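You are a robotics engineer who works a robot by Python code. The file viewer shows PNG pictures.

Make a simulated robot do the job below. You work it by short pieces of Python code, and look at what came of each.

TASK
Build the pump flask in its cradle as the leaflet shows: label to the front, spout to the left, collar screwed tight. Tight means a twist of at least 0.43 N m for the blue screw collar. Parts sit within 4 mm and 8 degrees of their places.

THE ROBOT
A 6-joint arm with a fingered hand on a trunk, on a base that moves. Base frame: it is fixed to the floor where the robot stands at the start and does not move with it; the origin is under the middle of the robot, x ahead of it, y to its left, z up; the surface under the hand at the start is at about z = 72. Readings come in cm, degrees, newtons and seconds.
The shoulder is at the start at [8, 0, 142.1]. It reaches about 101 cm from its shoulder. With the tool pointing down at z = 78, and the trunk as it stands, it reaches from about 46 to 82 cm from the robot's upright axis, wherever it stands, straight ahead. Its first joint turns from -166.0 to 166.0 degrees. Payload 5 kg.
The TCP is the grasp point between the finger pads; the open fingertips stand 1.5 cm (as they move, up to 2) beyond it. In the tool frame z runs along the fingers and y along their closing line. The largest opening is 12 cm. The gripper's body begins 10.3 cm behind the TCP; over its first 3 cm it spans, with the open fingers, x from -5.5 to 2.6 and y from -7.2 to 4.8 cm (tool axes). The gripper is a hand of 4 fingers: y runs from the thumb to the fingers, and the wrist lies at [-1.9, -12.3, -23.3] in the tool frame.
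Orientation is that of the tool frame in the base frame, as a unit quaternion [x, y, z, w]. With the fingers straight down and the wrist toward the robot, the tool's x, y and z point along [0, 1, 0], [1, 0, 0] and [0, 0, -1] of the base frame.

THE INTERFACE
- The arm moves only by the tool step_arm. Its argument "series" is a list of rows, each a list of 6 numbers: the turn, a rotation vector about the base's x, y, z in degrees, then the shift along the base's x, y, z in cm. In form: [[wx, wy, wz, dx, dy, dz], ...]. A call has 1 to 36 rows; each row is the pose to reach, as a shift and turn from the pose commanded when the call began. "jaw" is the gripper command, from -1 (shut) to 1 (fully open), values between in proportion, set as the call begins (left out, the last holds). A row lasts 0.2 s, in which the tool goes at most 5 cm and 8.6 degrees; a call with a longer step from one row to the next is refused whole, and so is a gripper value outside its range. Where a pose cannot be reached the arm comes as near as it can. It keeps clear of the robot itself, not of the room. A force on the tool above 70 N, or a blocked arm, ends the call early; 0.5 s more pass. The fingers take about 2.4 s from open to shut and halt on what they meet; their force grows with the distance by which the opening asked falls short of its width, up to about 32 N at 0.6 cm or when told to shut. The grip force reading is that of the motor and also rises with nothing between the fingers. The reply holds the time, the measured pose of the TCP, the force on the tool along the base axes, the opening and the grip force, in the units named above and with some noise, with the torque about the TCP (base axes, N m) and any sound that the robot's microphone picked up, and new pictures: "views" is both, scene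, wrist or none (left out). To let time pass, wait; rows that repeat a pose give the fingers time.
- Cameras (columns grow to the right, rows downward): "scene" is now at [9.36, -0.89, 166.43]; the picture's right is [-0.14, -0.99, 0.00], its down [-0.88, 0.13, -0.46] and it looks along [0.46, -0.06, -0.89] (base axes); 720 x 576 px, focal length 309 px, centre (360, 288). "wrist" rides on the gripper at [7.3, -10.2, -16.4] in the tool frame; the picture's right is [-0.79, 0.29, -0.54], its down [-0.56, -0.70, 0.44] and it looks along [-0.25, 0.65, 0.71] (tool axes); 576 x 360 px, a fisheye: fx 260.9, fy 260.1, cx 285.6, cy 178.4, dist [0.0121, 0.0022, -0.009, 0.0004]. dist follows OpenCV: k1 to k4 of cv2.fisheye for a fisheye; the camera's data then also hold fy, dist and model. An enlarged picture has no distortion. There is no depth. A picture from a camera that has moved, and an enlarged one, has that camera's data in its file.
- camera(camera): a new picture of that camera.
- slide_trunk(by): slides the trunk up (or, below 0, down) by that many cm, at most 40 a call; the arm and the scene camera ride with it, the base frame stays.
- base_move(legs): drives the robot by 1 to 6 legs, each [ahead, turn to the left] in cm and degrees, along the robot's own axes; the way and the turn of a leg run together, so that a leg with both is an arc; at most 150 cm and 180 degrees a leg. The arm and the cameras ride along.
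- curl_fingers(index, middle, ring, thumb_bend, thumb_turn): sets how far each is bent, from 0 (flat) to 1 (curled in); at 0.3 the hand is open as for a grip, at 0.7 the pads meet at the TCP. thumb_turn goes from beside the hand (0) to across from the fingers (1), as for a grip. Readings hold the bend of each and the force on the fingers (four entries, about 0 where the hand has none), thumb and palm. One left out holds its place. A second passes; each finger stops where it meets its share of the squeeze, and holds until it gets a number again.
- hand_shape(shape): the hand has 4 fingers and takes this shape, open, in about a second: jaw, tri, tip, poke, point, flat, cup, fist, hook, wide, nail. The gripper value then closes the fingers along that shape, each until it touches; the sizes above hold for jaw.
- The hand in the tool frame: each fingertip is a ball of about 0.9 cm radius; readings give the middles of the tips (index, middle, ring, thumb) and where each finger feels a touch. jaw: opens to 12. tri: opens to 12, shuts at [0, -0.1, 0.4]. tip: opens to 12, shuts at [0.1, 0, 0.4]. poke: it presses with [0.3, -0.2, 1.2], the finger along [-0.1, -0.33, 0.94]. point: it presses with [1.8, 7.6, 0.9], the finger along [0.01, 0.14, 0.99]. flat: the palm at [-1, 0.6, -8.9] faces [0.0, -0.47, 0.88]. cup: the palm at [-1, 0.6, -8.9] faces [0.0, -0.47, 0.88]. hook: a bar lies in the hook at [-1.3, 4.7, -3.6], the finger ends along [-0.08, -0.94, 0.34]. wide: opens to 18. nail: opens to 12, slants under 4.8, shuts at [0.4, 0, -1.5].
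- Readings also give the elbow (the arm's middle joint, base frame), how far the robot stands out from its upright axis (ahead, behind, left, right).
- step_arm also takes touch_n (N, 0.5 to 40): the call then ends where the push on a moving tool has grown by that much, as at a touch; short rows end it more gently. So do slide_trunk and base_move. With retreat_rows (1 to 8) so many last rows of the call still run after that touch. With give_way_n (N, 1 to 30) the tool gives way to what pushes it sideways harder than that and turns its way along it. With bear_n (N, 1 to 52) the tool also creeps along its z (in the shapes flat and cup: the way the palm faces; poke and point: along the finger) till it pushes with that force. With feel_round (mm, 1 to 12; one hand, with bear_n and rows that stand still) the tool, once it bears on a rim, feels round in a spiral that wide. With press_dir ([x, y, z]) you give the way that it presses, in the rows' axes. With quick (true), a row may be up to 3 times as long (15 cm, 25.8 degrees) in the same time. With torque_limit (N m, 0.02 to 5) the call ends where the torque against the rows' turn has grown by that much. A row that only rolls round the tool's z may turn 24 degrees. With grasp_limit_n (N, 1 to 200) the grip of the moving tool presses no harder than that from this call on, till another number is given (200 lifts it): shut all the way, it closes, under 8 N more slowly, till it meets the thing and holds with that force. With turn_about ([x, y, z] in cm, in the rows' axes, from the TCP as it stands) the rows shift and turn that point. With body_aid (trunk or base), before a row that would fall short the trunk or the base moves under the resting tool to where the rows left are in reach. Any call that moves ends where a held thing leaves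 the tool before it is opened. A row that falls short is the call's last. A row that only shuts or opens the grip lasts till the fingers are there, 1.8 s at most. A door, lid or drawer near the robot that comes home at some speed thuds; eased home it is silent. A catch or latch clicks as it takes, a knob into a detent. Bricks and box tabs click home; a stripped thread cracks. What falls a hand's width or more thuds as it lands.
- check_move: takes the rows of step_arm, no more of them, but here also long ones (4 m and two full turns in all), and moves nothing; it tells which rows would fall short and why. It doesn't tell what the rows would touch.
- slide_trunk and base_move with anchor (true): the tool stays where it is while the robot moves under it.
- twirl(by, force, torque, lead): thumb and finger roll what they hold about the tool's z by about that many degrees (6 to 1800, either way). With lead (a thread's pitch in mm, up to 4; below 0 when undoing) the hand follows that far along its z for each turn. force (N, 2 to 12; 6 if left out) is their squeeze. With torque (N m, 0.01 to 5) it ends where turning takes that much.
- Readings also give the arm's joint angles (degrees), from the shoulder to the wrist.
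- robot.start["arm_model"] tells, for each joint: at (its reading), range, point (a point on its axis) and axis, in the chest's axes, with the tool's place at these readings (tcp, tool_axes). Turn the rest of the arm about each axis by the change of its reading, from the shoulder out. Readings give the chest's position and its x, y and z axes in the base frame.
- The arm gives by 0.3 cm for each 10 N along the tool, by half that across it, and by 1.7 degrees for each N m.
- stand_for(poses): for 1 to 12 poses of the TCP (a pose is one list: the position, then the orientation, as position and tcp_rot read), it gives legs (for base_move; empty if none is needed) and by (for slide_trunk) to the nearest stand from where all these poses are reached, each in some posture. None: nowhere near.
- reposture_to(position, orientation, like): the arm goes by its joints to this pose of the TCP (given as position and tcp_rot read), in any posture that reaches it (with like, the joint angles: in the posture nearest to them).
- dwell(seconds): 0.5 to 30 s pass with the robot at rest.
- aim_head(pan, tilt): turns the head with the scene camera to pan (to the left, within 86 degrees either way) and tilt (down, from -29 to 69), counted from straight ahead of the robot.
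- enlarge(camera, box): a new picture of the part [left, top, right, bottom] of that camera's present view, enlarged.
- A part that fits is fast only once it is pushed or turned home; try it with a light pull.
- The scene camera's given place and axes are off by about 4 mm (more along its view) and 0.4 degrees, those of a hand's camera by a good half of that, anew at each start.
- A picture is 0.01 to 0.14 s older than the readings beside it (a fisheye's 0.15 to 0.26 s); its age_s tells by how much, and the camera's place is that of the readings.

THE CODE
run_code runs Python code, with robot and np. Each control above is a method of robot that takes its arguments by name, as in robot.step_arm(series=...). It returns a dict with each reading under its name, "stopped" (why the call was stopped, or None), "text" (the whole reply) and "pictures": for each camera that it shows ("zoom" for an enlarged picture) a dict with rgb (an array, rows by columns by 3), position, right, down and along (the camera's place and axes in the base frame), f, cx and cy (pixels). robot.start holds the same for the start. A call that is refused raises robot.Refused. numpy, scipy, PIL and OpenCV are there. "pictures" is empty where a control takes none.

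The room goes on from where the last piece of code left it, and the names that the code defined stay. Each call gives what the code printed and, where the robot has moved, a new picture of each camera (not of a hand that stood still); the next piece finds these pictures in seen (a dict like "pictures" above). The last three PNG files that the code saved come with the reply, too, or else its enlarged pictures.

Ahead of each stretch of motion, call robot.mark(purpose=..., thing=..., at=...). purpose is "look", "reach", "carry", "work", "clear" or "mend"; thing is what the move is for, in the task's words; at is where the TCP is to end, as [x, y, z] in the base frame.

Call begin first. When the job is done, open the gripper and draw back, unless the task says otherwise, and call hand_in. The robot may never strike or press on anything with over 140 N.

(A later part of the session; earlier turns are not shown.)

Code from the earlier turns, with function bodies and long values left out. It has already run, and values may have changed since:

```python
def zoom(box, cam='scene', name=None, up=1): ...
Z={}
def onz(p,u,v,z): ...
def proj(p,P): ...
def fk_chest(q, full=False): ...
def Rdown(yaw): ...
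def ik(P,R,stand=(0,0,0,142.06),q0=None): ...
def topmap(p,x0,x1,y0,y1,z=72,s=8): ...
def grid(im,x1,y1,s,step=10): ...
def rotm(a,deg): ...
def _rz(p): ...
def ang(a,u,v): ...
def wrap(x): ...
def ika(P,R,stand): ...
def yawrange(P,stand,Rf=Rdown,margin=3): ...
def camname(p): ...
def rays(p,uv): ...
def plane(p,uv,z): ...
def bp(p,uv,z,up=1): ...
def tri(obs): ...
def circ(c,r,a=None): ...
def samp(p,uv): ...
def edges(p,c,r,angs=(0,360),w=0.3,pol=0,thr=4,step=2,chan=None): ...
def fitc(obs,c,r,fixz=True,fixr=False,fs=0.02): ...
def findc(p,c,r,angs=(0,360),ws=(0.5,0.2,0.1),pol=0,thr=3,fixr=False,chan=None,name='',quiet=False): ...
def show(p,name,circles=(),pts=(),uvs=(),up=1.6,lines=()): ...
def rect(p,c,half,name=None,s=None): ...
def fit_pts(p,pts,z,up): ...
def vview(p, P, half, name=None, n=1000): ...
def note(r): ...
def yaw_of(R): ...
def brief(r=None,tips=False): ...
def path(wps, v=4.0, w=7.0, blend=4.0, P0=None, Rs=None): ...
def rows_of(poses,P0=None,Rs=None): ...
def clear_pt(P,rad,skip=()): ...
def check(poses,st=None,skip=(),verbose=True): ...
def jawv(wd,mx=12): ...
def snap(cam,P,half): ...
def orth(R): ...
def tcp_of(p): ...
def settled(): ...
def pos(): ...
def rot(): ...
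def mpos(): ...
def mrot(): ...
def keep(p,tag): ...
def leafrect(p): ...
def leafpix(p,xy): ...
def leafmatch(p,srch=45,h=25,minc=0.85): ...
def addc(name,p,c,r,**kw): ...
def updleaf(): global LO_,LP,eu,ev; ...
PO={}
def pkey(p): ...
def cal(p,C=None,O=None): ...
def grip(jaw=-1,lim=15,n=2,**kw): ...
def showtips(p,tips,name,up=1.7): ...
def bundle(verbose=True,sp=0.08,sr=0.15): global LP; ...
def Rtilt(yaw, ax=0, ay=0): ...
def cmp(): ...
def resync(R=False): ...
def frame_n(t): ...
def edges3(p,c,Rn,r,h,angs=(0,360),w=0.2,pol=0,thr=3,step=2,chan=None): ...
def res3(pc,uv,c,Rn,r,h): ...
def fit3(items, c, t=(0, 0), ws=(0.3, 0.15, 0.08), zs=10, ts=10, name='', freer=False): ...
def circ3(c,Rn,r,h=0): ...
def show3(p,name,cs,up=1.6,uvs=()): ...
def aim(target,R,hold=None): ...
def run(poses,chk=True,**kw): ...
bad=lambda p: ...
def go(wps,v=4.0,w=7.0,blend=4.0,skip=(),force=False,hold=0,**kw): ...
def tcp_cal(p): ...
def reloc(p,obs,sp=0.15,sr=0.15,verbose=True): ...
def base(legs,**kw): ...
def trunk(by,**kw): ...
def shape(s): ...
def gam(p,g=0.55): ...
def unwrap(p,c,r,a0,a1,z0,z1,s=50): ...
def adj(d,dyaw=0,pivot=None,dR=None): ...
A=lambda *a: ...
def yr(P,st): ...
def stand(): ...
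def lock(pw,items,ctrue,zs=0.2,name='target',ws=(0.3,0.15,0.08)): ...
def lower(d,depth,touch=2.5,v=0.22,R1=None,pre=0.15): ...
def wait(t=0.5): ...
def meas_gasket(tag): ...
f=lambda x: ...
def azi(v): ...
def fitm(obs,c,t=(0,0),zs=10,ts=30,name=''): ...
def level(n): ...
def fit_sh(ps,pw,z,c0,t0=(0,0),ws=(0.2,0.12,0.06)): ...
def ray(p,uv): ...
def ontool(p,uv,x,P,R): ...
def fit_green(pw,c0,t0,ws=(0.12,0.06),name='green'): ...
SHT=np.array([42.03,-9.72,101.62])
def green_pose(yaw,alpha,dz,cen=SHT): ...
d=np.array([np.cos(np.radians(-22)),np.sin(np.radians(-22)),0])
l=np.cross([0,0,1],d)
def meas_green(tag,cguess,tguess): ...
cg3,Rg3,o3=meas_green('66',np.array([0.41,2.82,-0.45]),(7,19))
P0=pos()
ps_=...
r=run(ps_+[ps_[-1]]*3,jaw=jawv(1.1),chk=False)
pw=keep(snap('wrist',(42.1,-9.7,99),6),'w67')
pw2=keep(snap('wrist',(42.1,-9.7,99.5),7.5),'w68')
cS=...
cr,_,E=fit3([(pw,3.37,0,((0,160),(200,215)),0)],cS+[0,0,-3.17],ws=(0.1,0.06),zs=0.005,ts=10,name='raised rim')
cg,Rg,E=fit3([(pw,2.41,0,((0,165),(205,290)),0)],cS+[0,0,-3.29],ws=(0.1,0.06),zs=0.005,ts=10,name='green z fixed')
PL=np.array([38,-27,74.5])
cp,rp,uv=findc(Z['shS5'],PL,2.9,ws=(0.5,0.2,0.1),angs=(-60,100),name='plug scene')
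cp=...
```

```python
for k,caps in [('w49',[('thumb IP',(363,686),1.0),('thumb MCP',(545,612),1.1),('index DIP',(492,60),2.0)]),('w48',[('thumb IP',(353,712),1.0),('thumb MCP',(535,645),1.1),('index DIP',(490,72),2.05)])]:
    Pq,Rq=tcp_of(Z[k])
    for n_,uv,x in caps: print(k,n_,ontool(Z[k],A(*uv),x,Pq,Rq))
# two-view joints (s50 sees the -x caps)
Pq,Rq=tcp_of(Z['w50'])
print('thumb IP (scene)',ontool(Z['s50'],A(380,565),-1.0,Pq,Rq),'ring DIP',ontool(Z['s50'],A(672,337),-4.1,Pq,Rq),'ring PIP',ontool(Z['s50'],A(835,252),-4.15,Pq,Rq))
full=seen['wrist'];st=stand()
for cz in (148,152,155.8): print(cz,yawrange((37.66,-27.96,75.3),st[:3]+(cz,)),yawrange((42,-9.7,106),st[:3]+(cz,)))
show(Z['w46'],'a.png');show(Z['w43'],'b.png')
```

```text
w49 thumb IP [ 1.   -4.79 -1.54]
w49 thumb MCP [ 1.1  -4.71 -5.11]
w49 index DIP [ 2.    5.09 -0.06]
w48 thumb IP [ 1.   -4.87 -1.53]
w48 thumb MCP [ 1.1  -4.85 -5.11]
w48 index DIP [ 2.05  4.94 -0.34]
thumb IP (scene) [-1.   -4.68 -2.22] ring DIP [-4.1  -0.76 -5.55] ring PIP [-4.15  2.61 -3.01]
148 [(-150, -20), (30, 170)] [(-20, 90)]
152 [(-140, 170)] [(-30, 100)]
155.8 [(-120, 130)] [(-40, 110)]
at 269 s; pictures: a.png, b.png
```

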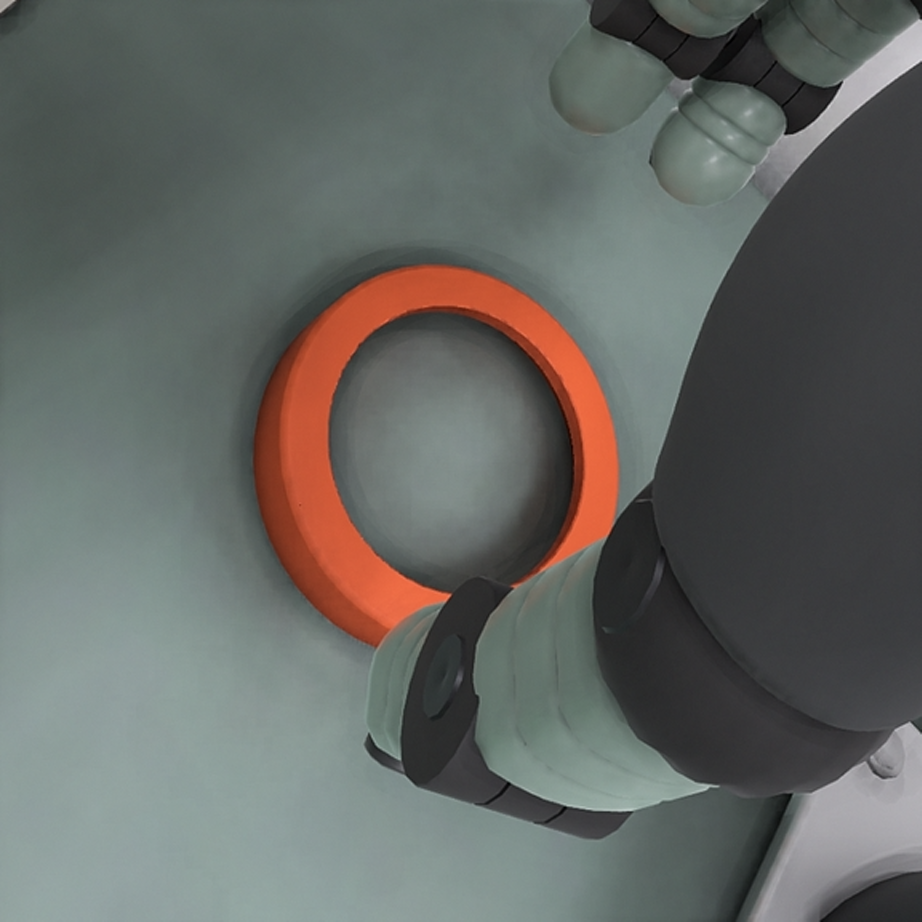

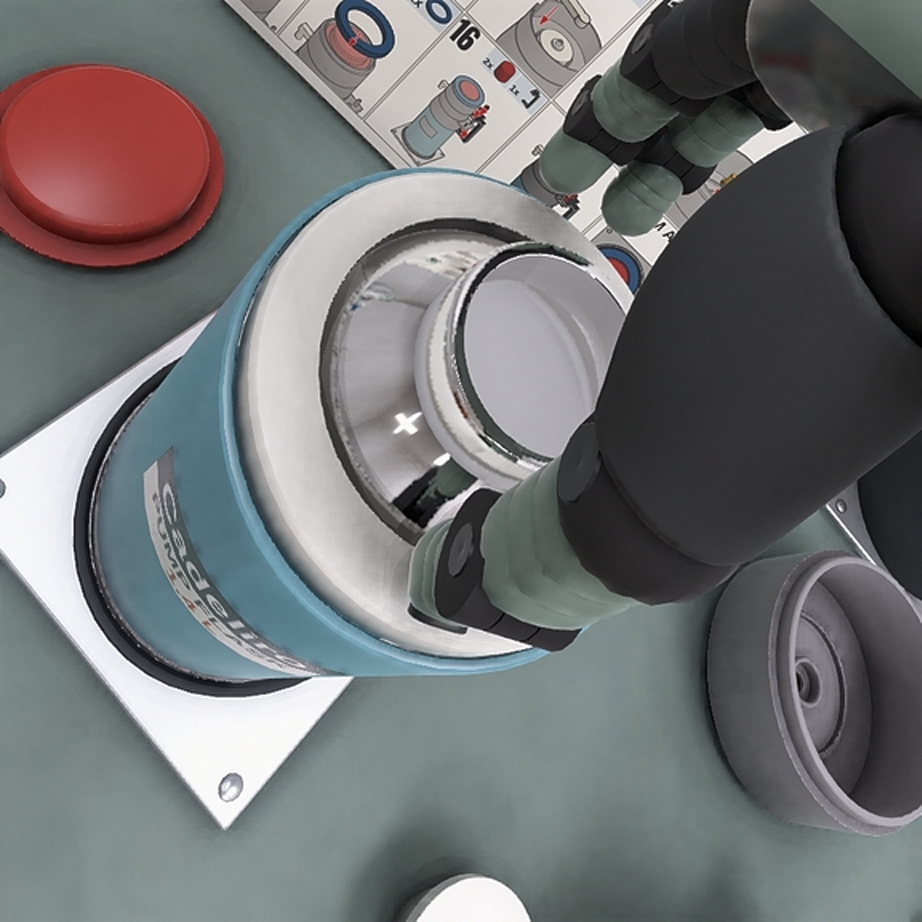

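```python
robot.mark(purpose='clear',thing='green ring',at=[39.8,-9.0,104])
resync()
PL=np.array([37.66,-27.96,75.05]);Rk=Rdown(-22)
Tk=np.r_[PL[:2],75.25]-Rk@np.array([0,-0.2,0])
ps_=path([(pos()+[0.3,0,4.6],None),((38.5,-27,103.5),Rk),(Tk+[0,0,4.5],Rk)],v=4,blend=3)
print(check(ps_,skip=('stack',)),check(ps_[8:]))
robot.mark(purpose='reach',thing='white plug',at=list(Tk.round(1)))
r=run(ps_,grasp_limit_n=200);brief(r)
shape('tri')
ps=keep(snap('scene',(42.1,-9.7,99),8),'s69');pw=keep(snap('wrist',PL,6),'w69')
cS,RS,E=fit3([(ps,6.1,0,((-180,80),(110,180)),0),(ps,3.37,-3.17,(0,360),0)],SHT,zs=0.003,ws=(0.15,0.1,0.06),name='shoulder')
cg,Rg,E=fit3([(ps,2.41,0,(100,330),0)],cS+[0,0,-3.33],zs=0.003,ws=(0.15,0.1,0.06),name='green')
show3(ps,'a.png',[circ3(cS,RS,6.1),circ3(cg,Rg,2.41)])
cp,rp,uv=findc(pw,PL,3.0,ws=(0.3,0.1),angs=(-40,130),fixr=True,name='plug');P,R=settled();print(R.T@(cp-P));show3(pw,'b.png',[circ(cp,3.0)])
```

```text
n 14 joint margin (np.float64(3.2), 9, [-7.0, -12.0, 0.0, 107.0, -27.0, -69.0, 48.0]) arm clear (np.float64(4.8), 10, 'palm', 'bracket') open-finger clear (np.float64(-0.8), 0, 'bracket')
n 6 joint margin (np.float64(3.2), 1, [-7.0, -12.0, 0.0, 107.0, -27.0, -69.0, 48.0]) arm clear (np.float64(3.5), 3, 'cam', 'stack') open-finger clear (np.float64(7.3), 0, 'bracket')
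True True
t272.3 p[38.13, -28.08, 79.61] yaw-22.0 zax[ 0.2 -0. ] F[0.1, -0.7, -0.7] T[-0.02, -0.03, 0.0] w1.04 gf0.1 ff[0.1, 0.1, 0.0, 0.0, 0.0, 0.0] stop=None
   > joints allow a turn about the tool's z of: [130.0, -200.0]
t273.2 p[38.12, -28.07, 79.62] yaw-22.0 zax[ 0.2 -0. ] F[0.2, -1.1, 0.0] T[0.04, -0.04, -0.01] w11.28 gf0.1 ff[0.1, 0.1, 0.0, 0.0, 0.1, 0.0] stop=None
   tips [[1.1, 6.77, 0.43], [-1.08, 6.48, 0.47], [-3.28, -0.83, -6.6], [0.14, -6.73, 0.29]] bend [0.31, 0.33, 0.95, 0.33, 0.97]
shoulder c [ 42.029  -9.699 101.62 ] tilt(rx,ry) [-0.14  0.37] dr -0.0 n 345 [165, 180] rms 0.01
green c [42.   -9.65 98.29] tilt(rx,ry) [-0.32  0.26] dr -0.0 n 113 [115] rms 0.011
plug c [ 37.767 -27.942  75.05 ] r 3.0 n 85 / 85 rms 0.008
[-0.10994674 -0.27181624  4.62084771]
at 273 s; pictures: scene, wrist, a.png, b.png
```

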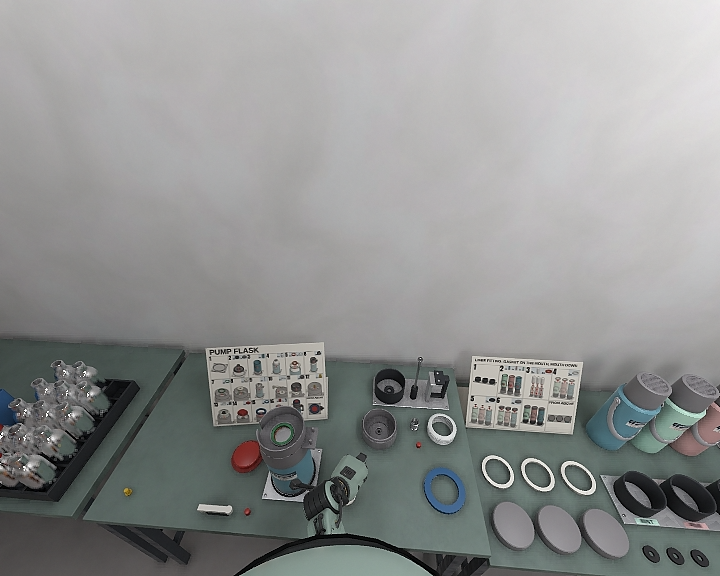

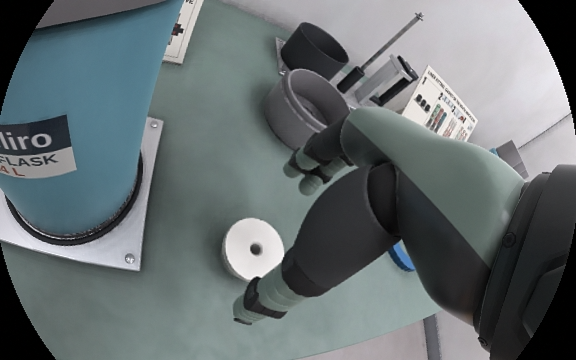

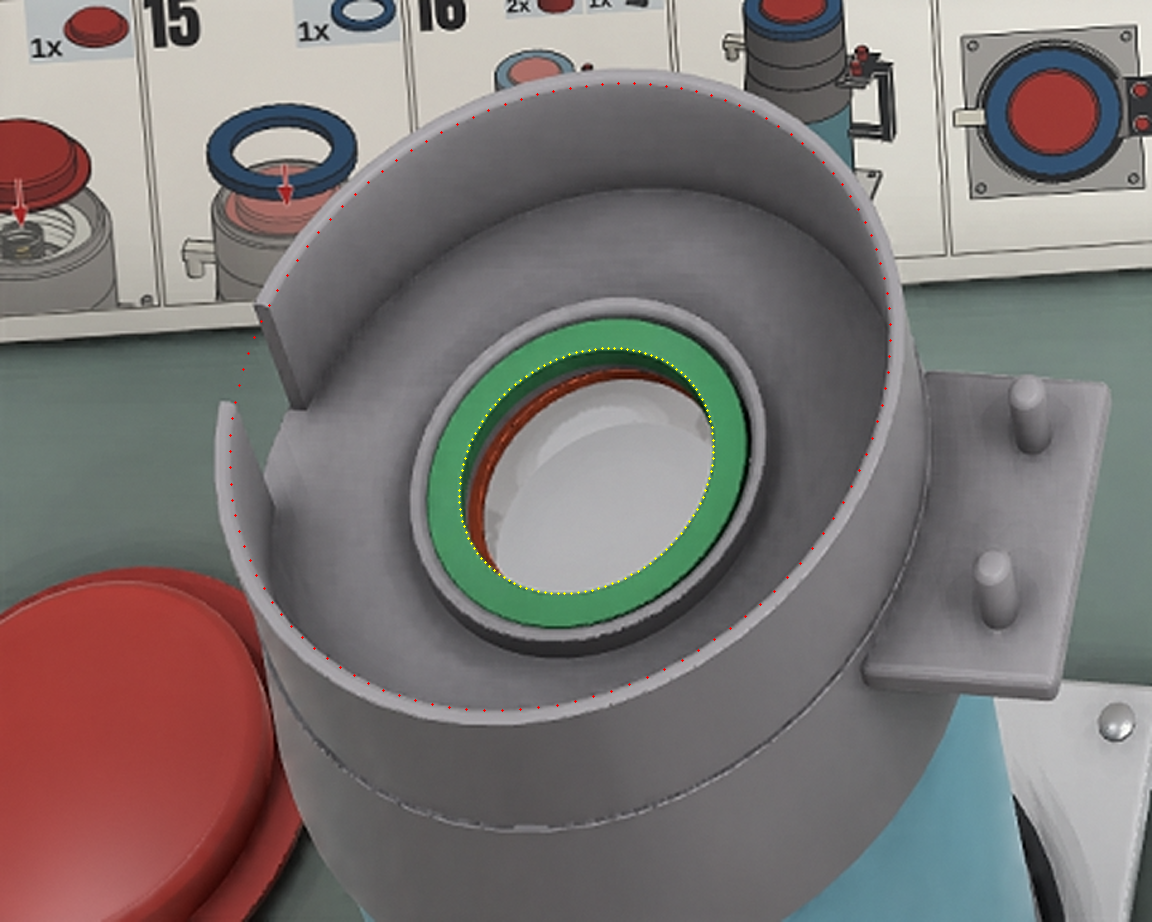

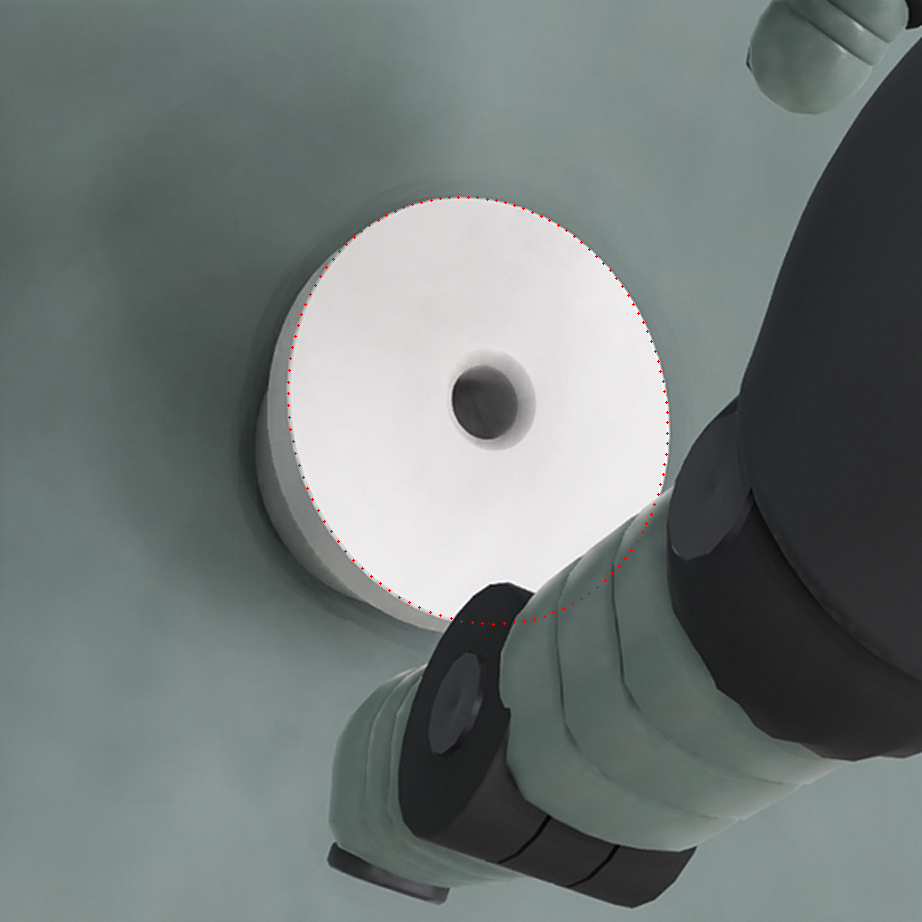

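```python
SHT=np.array([42.03,-9.70,101.62]);resync()
T=np.r_[cp[:2],75.27]-Rk@np.array([0,-0.15,0])
r=go([(T,Rk)],v=0.9,jaw=jawv(7.2),hold=2)
r=grip(-1,8,n=2)
robot.mark(purpose='carry',thing='white plug',at=[42.2,-9.7,101])
resync()
ps_=path([(pos()+[0,0,2.0],None)],v=0.7)
r=run(ps_+[ps_[-1]]*3,chk=False);brief(r,True)
pw=keep(snap('wrist',pos()-[0,0,0.8],5.5),'w70');P,R=settled()
cg,Rg,E=fit3([(pw,3.0,0,((-5,135),),0),(pw,3.0,-0.62,(60,135),0)],P+R@np.array([0,-0.2,0.2]),zs=0.3,name='plug');print(R.T@(cg-P),R.T@Rg[:,2])
show3(pw,'b.png',[circ3(cg,Rg,3.0),circ3(cg,Rg,0.72),circ3(cg,Rg,2.3,-3.05)])
```

```text
n 7 joint margin (np.float64(6.1), 0, [-6.0, -9.0, 0.0, 85.0, -32.0, -51.0, 59.0]) arm clear (np.float64(3.5), 0, 'cam', 'stack') open-finger clear (np.float64(7.8), 0, 'bracket')
t275.3 p[38.0, -27.97, 75.27] yaw-22.0 zax[ 0.2 -0. ] F[-0.2, -1.2, -0.3] T[0.0, 0.02, 0.01] w7.18 gf0.1 ff[0.0, 0.0, 0.1, 0.0, 0.0, 0.0] stop=None
   > mean force: [0.29, 0.2, -0.01]
   > joints allow a turn about the tool's z of: [100.0, -20.0]
t276.8 p[37.98, -27.97, 75.27] yaw-22.0 zax[ 0.2 -0. ] F[0.0, 0.6, -0.7] T[0.01, 0.01, -0.01] w5.21 gf8.1 ff[3.5, 3.9, 0.0, 0.0, 7.0, 0.1] stop=None
   tips [[1.12, 3.35, 0.54], [-1.16, 3.47, 0.55], [-3.25, -0.76, -7.02], [-0.06, -3.81, 0.31]] bend [0.53, 0.53, 0.98, 0.52, 1.0]
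   > mean force: [0.1, 0.01, 0.13]
   > touch: [[0.8, 2.8, 0.45], [-0.87, 2.77, 0.49], -, [0.07, -2.98, 0.44]]
   > joints allow a turn about the tool's z of: [100.0, -20.0]
t278.6 p[37.95, -27.93, 77.26] yaw-22.0 zax[ 0.2 -0. ] F[-0.1, 0.3, -0.4] T[0.0, 0.02, 0.03] w5.1 gf7.9 ff[3.4, 4.5, 0.0, 0.1, 7.6, 0.0] stop=None
   tips [[1.12, 3.35, 0.54], [-1.01, 3.38, 0.45], [-3.28, -0.66, -7.73], [0.11, -3.75, 0.35]] bend [0.53, 0.53, 1.0, 0.53, 1.0]
   > mean force: [-0.33, 0.02, -0.11]
   > touch: [[0.82, 2.85, 0.5], [-0.88, 2.8, 0.51], -, [0.03, -2.89, 0.35]]
   > joints allow a turn about the tool's z of: [120.0, -20.0]
plug c [ 35.126 -25.371  83.062] tilt(rx,ry) [-7.49 19.47] dr -0.0 n 72 [61, 34] rms 0.02
[ 1.53484199 -3.35790926 -5.82136772] [ 0.24462294  0.26298363 -0.93327339]
at 279 s; pictures: scene, wrist, b.png
```

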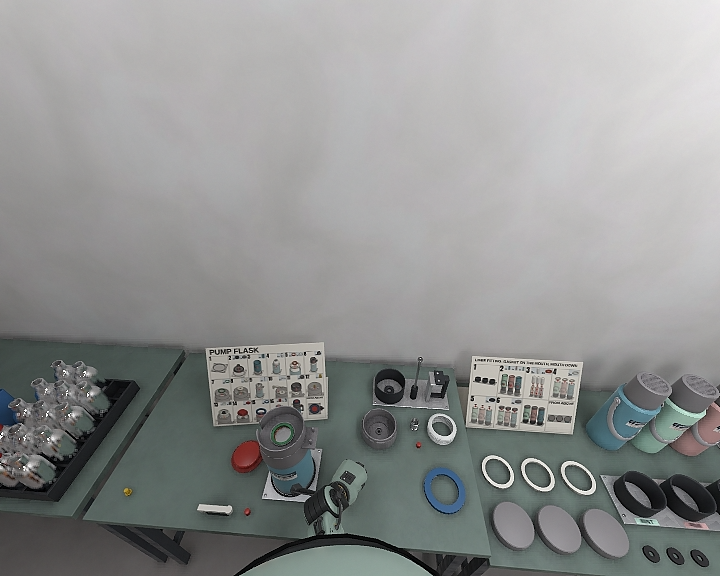

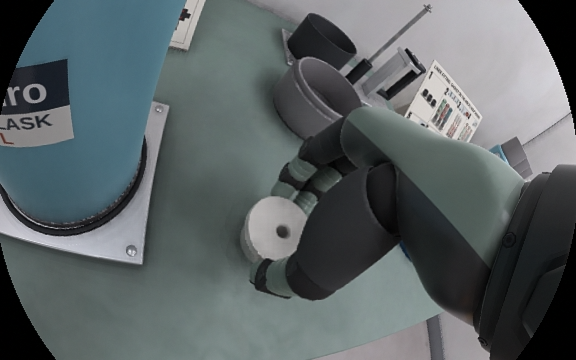

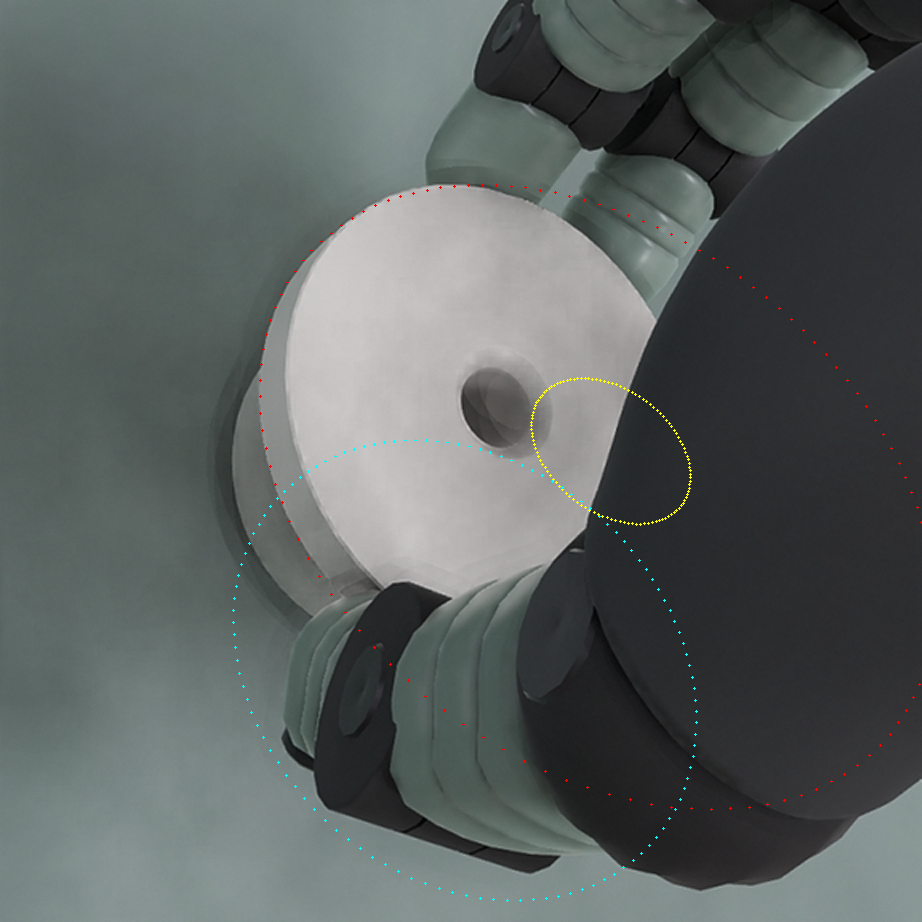

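```python
c0,t0=fitm([(pw,3.0,0,[(440,184),(380,203),(330,245),(530,201),(600,250),(650,312),(286,375),(300,470),(345,552)]),(pw,3.0,-0.62,[(260,380),(275,485),(320,570)]),(pw,0.52,-0.2,[(462,395),(490,367),(525,400),(480,435)])],P+R@np.array([0,0,0.2]),zs=0.3,ts=5)
print(R.T@(c0-P))
HOLD=R.T@(c0-P);NRM=R.T@frame_n(t0)[:,2];print(NRM)
show3(pw,'c.png',[circ3(c0,frame_n(t0),3.0),circ3(c0,frame_n(t0),0.72),circ3(c0,frame_n(t0),2.3,-3.05)])
Rp=Rdown(-22)
T=aim((42.02,-9.68,98.3+3.05+0.8),Rp,hold=np.array([0,-0.05,0.2]))
r=go([((39,-27,104),None),(T+[0,0,3.6],Rp),(T,Rp)],blend=2.5,hold=3,skip=('stack',));brief(r,True)
ps=keep(snap('scene',(42.1,-9.7,100.5),7.5),'s71');pw=keep(snap('wrist',(42.1,-9.7,100.5),7.5),'w71');P,R=settled()
cg=P+R@HOLD;cc=[circ(cg,3.0),circ(cg-[0,0,3.05],2.3),circ(SHT,6.1),circ(SHT-[0,0,3.17],3.37)]
show3(ps,'a.png',cc);show3(pw,'b.png',cc)
```

```text
c [ 37.75 -28.1   77.16] tilt [ 0.18 -0.16] rms 0.032
[-0.02492154  0.07889277  0.0924169 ]
[-0.00240802  0.00175507 -0.99999556]
n 14 joint margin (np.float64(3.4), 3, [-7.0, -12.0, 0.0, 106.0, -27.0, -68.0, 49.0]) arm clear (np.float64(4.6), 3, 'palm', 'bracket') open-finger clear (np.float64(2.2), 13, 'bracket')
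t282.2 p[42.35, -9.64, 102.36] yaw-22.0 zax[ 0.2 -0. ] F[0.7, -0.3, 0.5] T[0.04, -0.02, -0.01] w5.03 gf7.9 ff[3.5, 4.5, 0.1, 0.0, 7.8, 0.1] stop=None
   > mean force: [-0.16, 0.04, -0.14]
   > touch: [[0.84, 2.76, 0.51], [-0.85, 2.84, 0.41], -, [-0.02, -3.04, 0.43]]
   > joints allow a turn about the tool's z of: [40.0, -150.0]
t282.2 p[42.35, -9.64, 102.36] yaw-22.0 zax[ 0.2 -0. ] F[0.7, -0.3, 0.5] T[0.04, -0.02, -0.01] w5.03 gf7.9 ff[3.5, 4.5, 0.1, 0.0, 7.8, 0.1] stop=None
   tips [[1.12, 3.35, 0.54], [-1.01, 3.38, 0.45], [-3.26, -0.52, -7.78], [0.03, -3.79, 0.4]] bend [0.53, 0.53, 1.0, 0.52, 1.0]
   > mean force: [-0.16, 0.04, -0.14]
   > touch: [[0.84, 2.76, 0.51], [-0.85, 2.84, 0.41], -, [-0.02, -3.04, 0.43]]
   > joints allow a turn about the tool's z of: [40.0, -150.0]
at 282 s; pictures: scene, wrist, c.png, a.png, b.png
```

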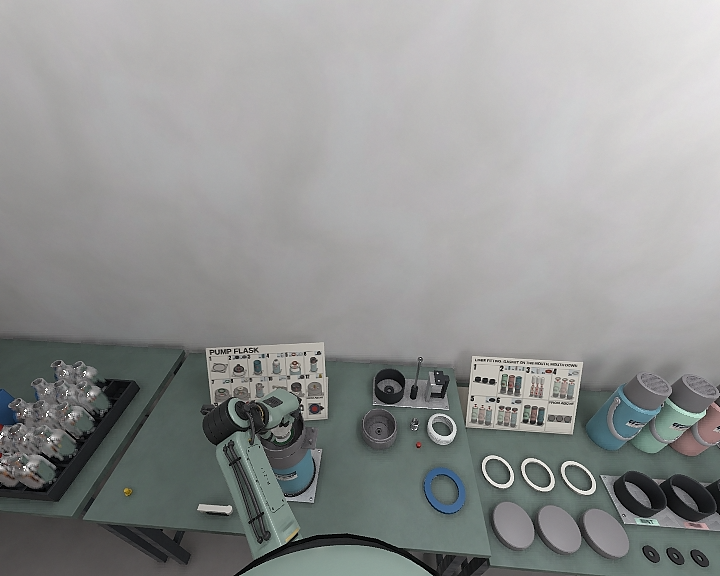

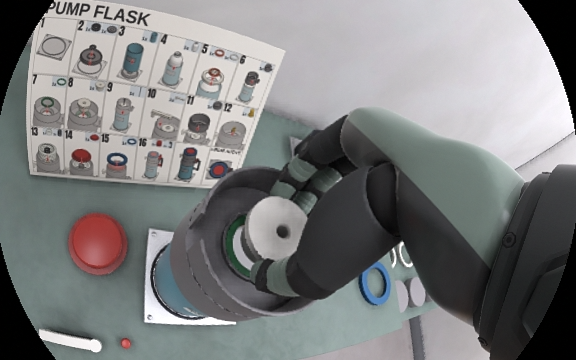

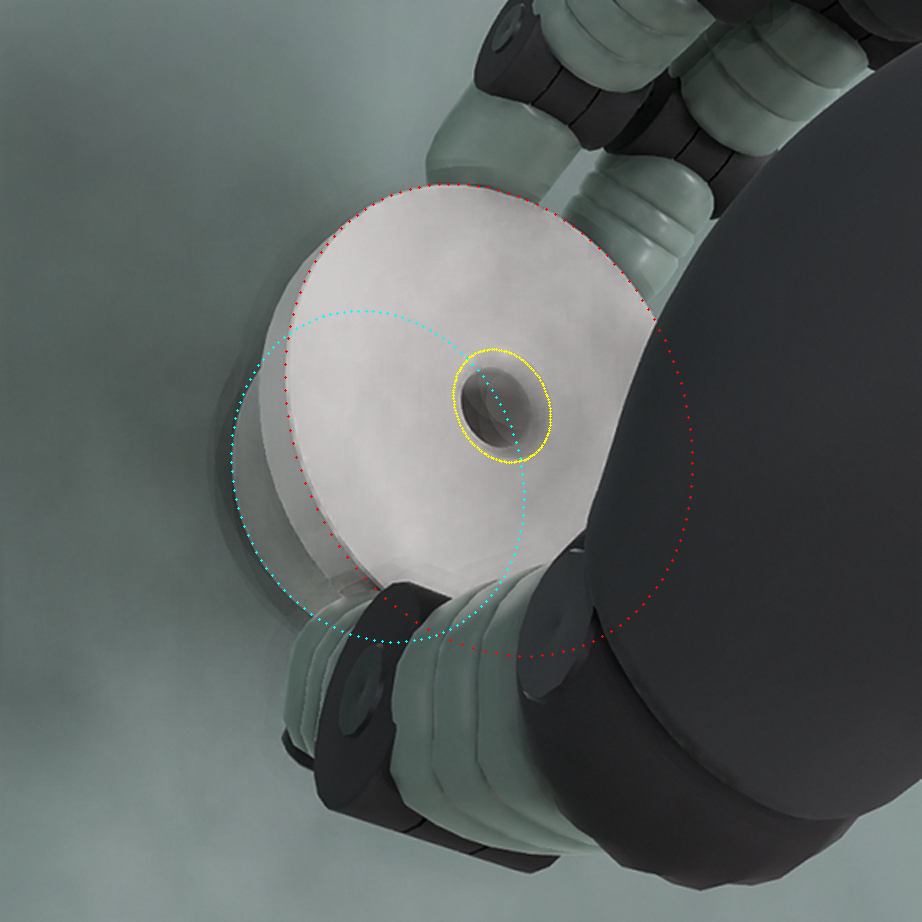

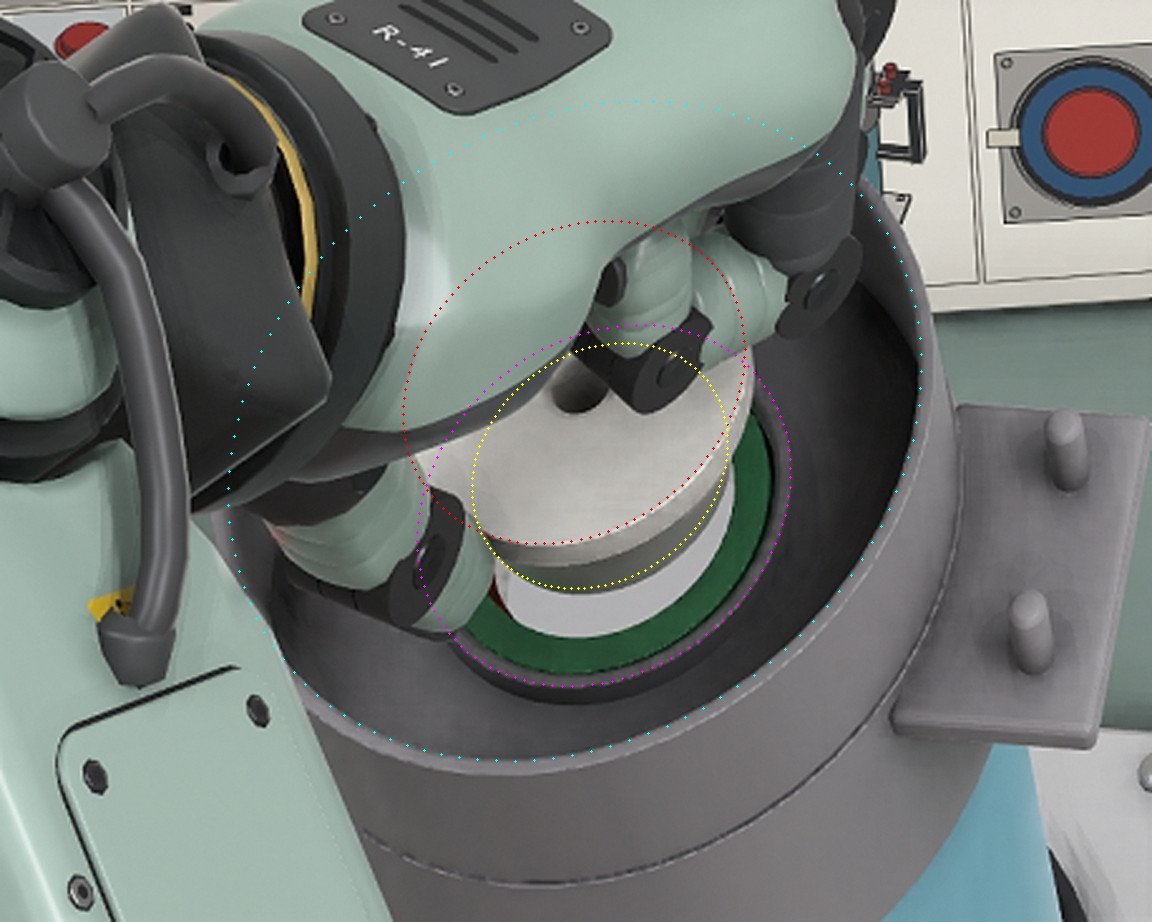

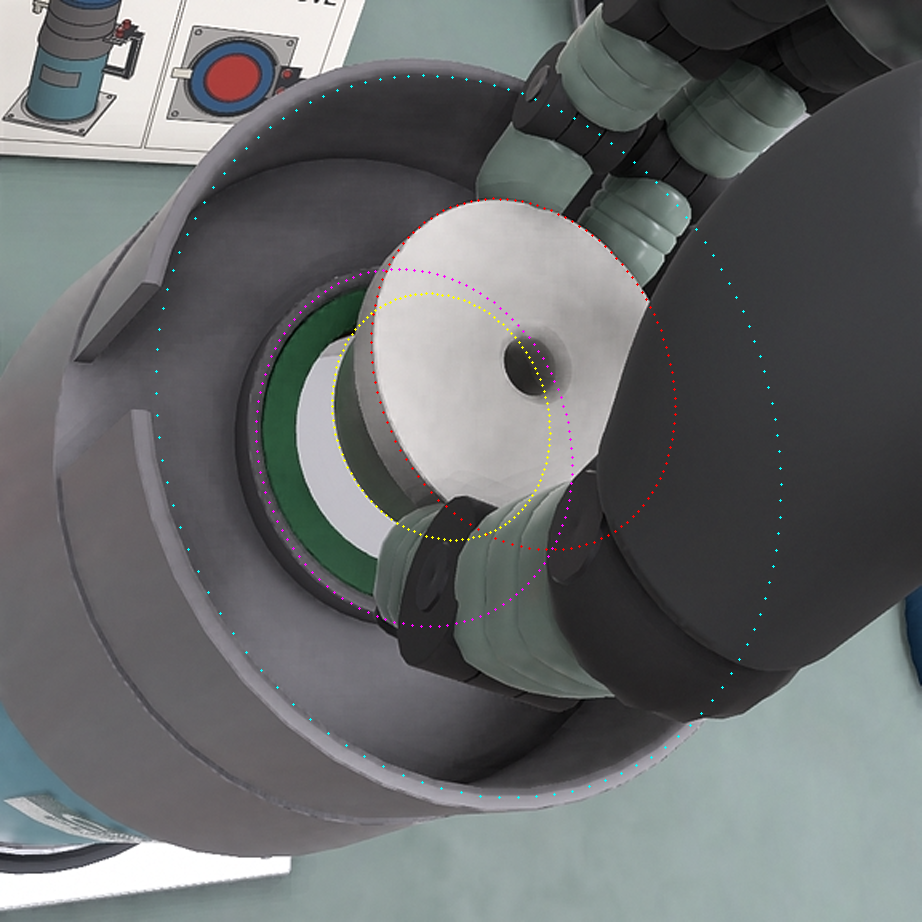

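```python
PO.clear()
GT=np.array([42.0,-9.66,98.29])
o1=lock(ps,[(ps,2.41,0,(170,280),0)],GT,zs=0.005,name='green s',ws=(0.12,0.06))
o2=lock(pw,[(pw,2.41,0,(65,150),0),(pw,6.1,3.33,((5,80),(108,230)),0)],GT,zs=0.3,name='green w',ws=(0.15,0.1,0.06));print(o1,o2)
cb=P+R@HOLD+o2-[0,0,3.05];print('pred bottom',cb)
cb2,_,E=fit3([(ps,2.3,0,(170,270),0),(pw,2.3,0,(70,145),0)],cb,zs=1,ts=0.05,ws=(0.15,0.08),name='bottom both')
cb3,_,E=fit3([(ps,2.3,0,(170,270),0)],cb,zs=0.005,ts=0.05,ws=(0.15,0.08),name='bottom scene')
cb4,_,E=fit3([(ps,3.0,-0.62,(185,270),0)],cb+[0,0,3.05],zs=0.005,ts=0.05,ws=(0.15,0.08),name='flange scene')
print('index DIP',ontool(pw,A(538,82),2.05,P+o2,R))
```

```text
green s c [41.993 -9.632 98.29 ] tilt(rx,ry) [ 0. -0.] dr -0.0 n 55 [55] rms 0.004
green w c [42.058 -9.572 98.268] tilt(rx,ry) [0.03 0.01] dr 0.0 n 126 [43, 92] rms 0.014
[ 6.50999550e-03 -2.77469756e-02  9.33050931e-06] [-0.05845904 -0.08846499  0.02235958]
pred bottom [42.20905413 -9.75177532 99.34761683]
bottom both c [42.191 -9.807 99.31 ] tilt(rx,ry) [-0. -0.] dr -0.0 n 88 [50, 38] rms 0.004
bottom scene c [42.175 -9.818 99.348] tilt(rx,ry) [ 0. -0.] dr -0.0 n 50 [50] rms 0.004
flange scene c [ 42.188  -9.817 102.398] tilt(rx,ry) [0. 0.] dr -0.0 n 43 [43] rms 0.008
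index DIP [ 2.05  4.95 -0.41]
at 282 s; pictures: none, as the robot has not moved
```

```python
PO.clear();resync()
r=lower((-0.18,0.14,0),1.85,touch=2,v=0.2,pre=0.5)
r=wait(0.5)
ps=keep(snap('scene',(42.1,-9.7,100),7.5),'s72');pw=keep(snap('wrist',(42.1,-9.7,100),7.5),'w72');P,R=settled();print(P)
cg=P+R@HOLD+o2
cb4,_,E=fit3([(ps,3.0,-0.62,(185,270),0)],cg,zs=0.005,ts=0.05,ws=(0.15,0.08),name='flange scene')
show3(ps,'a.png',[circ(cb4,3.0)]);show(pw,'b.png')
```

```text
t285.4 p[42.04, -9.37, 100.53] yaw-22.0 zax[ 0.3 -0.1] F[-1.2, 1.0, 0.8] T[-0.04, -0.05, -0.02] w5.08 gf8.2 ff[3.6, 5.6, 0.0, 0.0, 7.7, 0.1] stop=stopped in row 12: the force on the tool changed by as much as was asked; the commanded pose now lies on the row's line, as far along as the tool got
   tips [[1.12, 3.35, 0.54], [-1.18, 3.33, 0.39], [-3.26, -0.52, -7.78], [0.03, -3.79, 0.4]] bend [0.53, 0.53, 1.0, 0.52, 1.0]
   > touch: [[0.77, 2.83, 0.52], [-0.9, 2.8, 0.56], -, [0.03, -3.01, 0.4]]
   > joints allow a turn about the tool's z of: [40.0, -160.0]
   > stopped in row 12: the force on the tool changed by as much as was asked; the commanded pose now lies on the row's line, as far along as the tool got
   went [-0.31  0.13 -1.88]
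t285.9 p[42.04, -9.37, 100.53] yaw-22.0 zax[ 0.3 -0.1] F[-0.8, -0.4, 0.5] T[-0.02, -0.02, 0.01] w5.08 gf8.4 ff[3.7, 5.8, 0.1, 0.0, 7.7, 0.0] stop=None
   > mean force: [-1.02, 0.58, 0.48]
   > touch: [[0.83, 2.8, 0.48], [-0.86, 2.79, 0.46], -, [0.08, -3.05, 0.38]]
[ 41.89599984  -9.48607212 100.57999399]
flange scene c [ 41.945  -9.594 100.51 ] tilt(rx,ry) [-0.  0.] dr 0.0 n 43 [43] rms 0.009
at 286 s; pictures: scene, wrist, a.png, b.png
```

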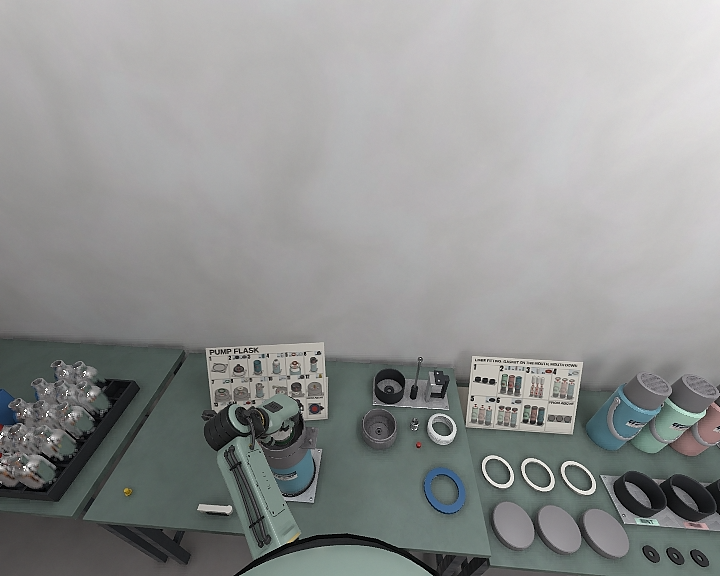

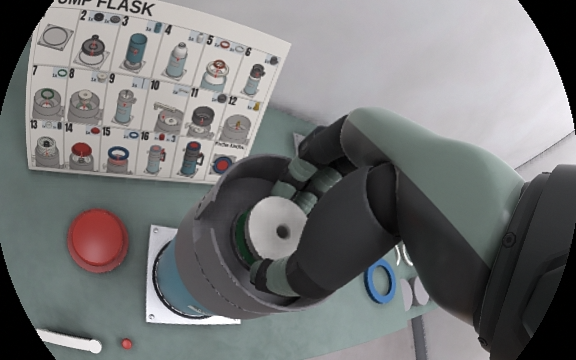

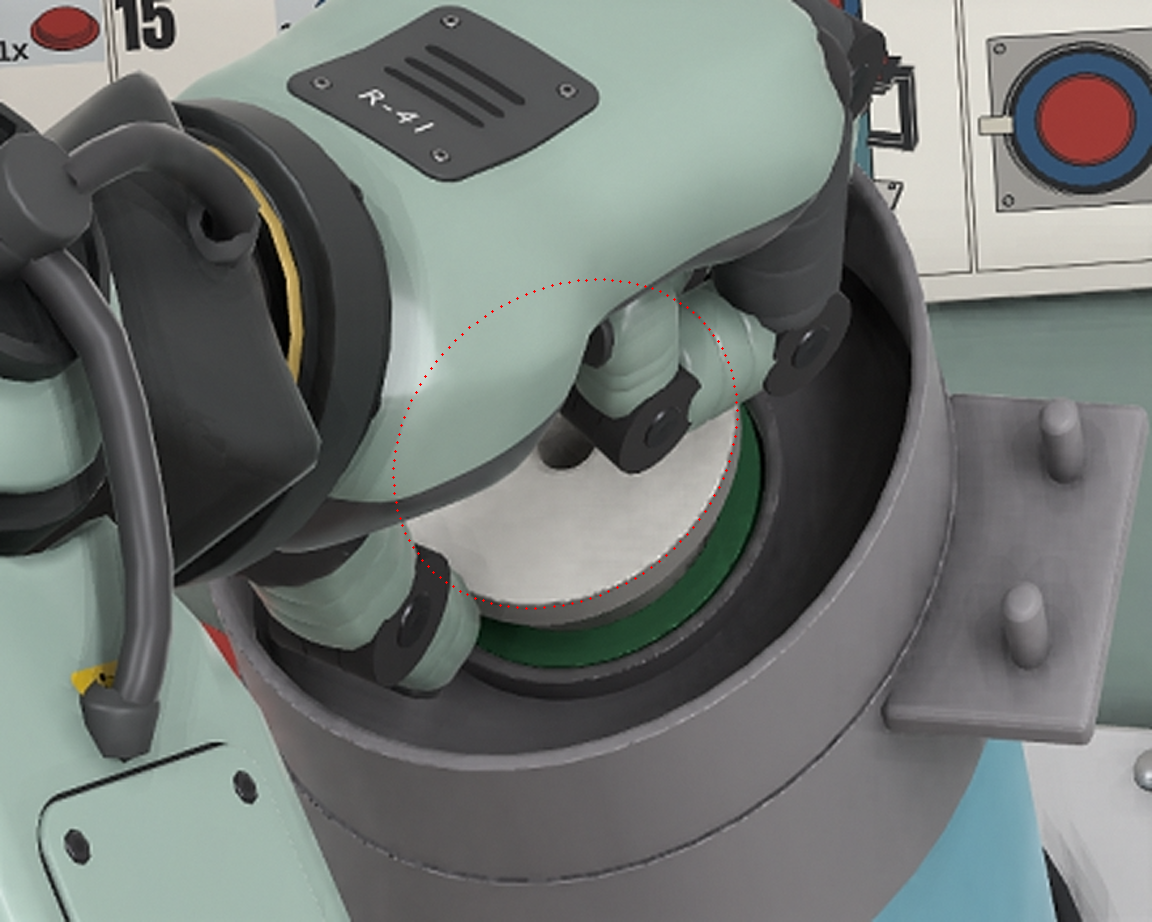

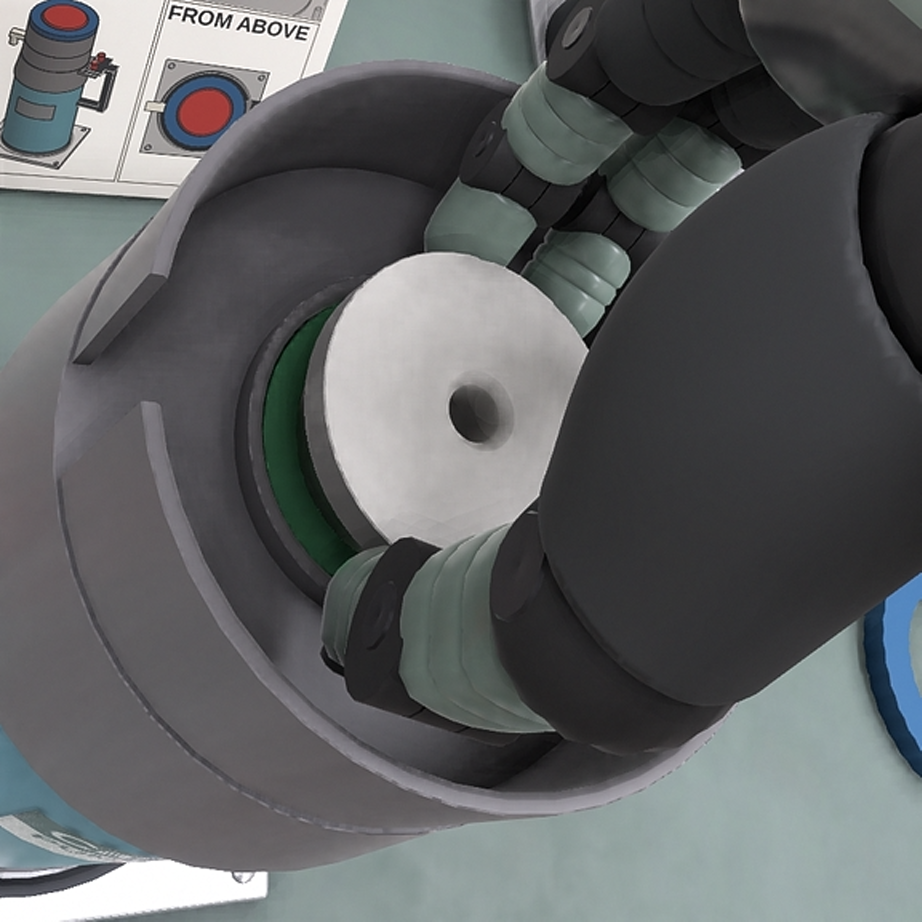

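```python
resync();P0=pos()
ps_=[(P0-0.05*d+[0,0,0.1],rot()),(P0-0.12*d+[0,0,0.25],rot()),(P0-0.15*d+[0,0,0.4],rot())]
r=run(ps_+[ps_[-1]]*3,jaw=jawv(5.9),chk=False);brief(r,True)
ps=keep(snap('scene',(42.1,-9.7,100),7.5),'s73');pw=keep(snap('wrist',(42.1,-9.7,100),7.5),'w73');P,R=settled();print(P)
cg=GT+[0,0,0.65]
show3(ps,'a.png',[circ(cg,3.0),circ(cg,0.72)]);show3(pw,'b.png',[circ(cg-o2,3.0),circ(cg-o2,0.72)])
```

```text
t287.3 p[42.01, -9.34, 100.95] yaw-22.0 zax[ 0.2 -0. ] F[-1.7, -0.1, -0.3] T[0.01, -0.02, -0.04] w5.95 gf0.0 ff[0.0, 1.7, 0.0, 0.0, 0.1, 0.0] stop=None
   tips [[1.19, 3.82, 0.52], [-1.2, 3.69, 0.51], [-3.26, -0.52, -7.78], [0.04, -4.16, 0.37]] bend [0.51, 0.51, 1.0, 0.49, 1.0]
   > mean force: [-0.96, 0.4, -0.05]
   > touch: [-, [-1.25, 6.17, -0.56], -, -]
   > joints allow a turn about the tool's z of: [40.0, -160.0]
[ 41.70495825  -9.38588152 100.89548748]
at 287 s; pictures: scene, wrist, a.png, b.png
```

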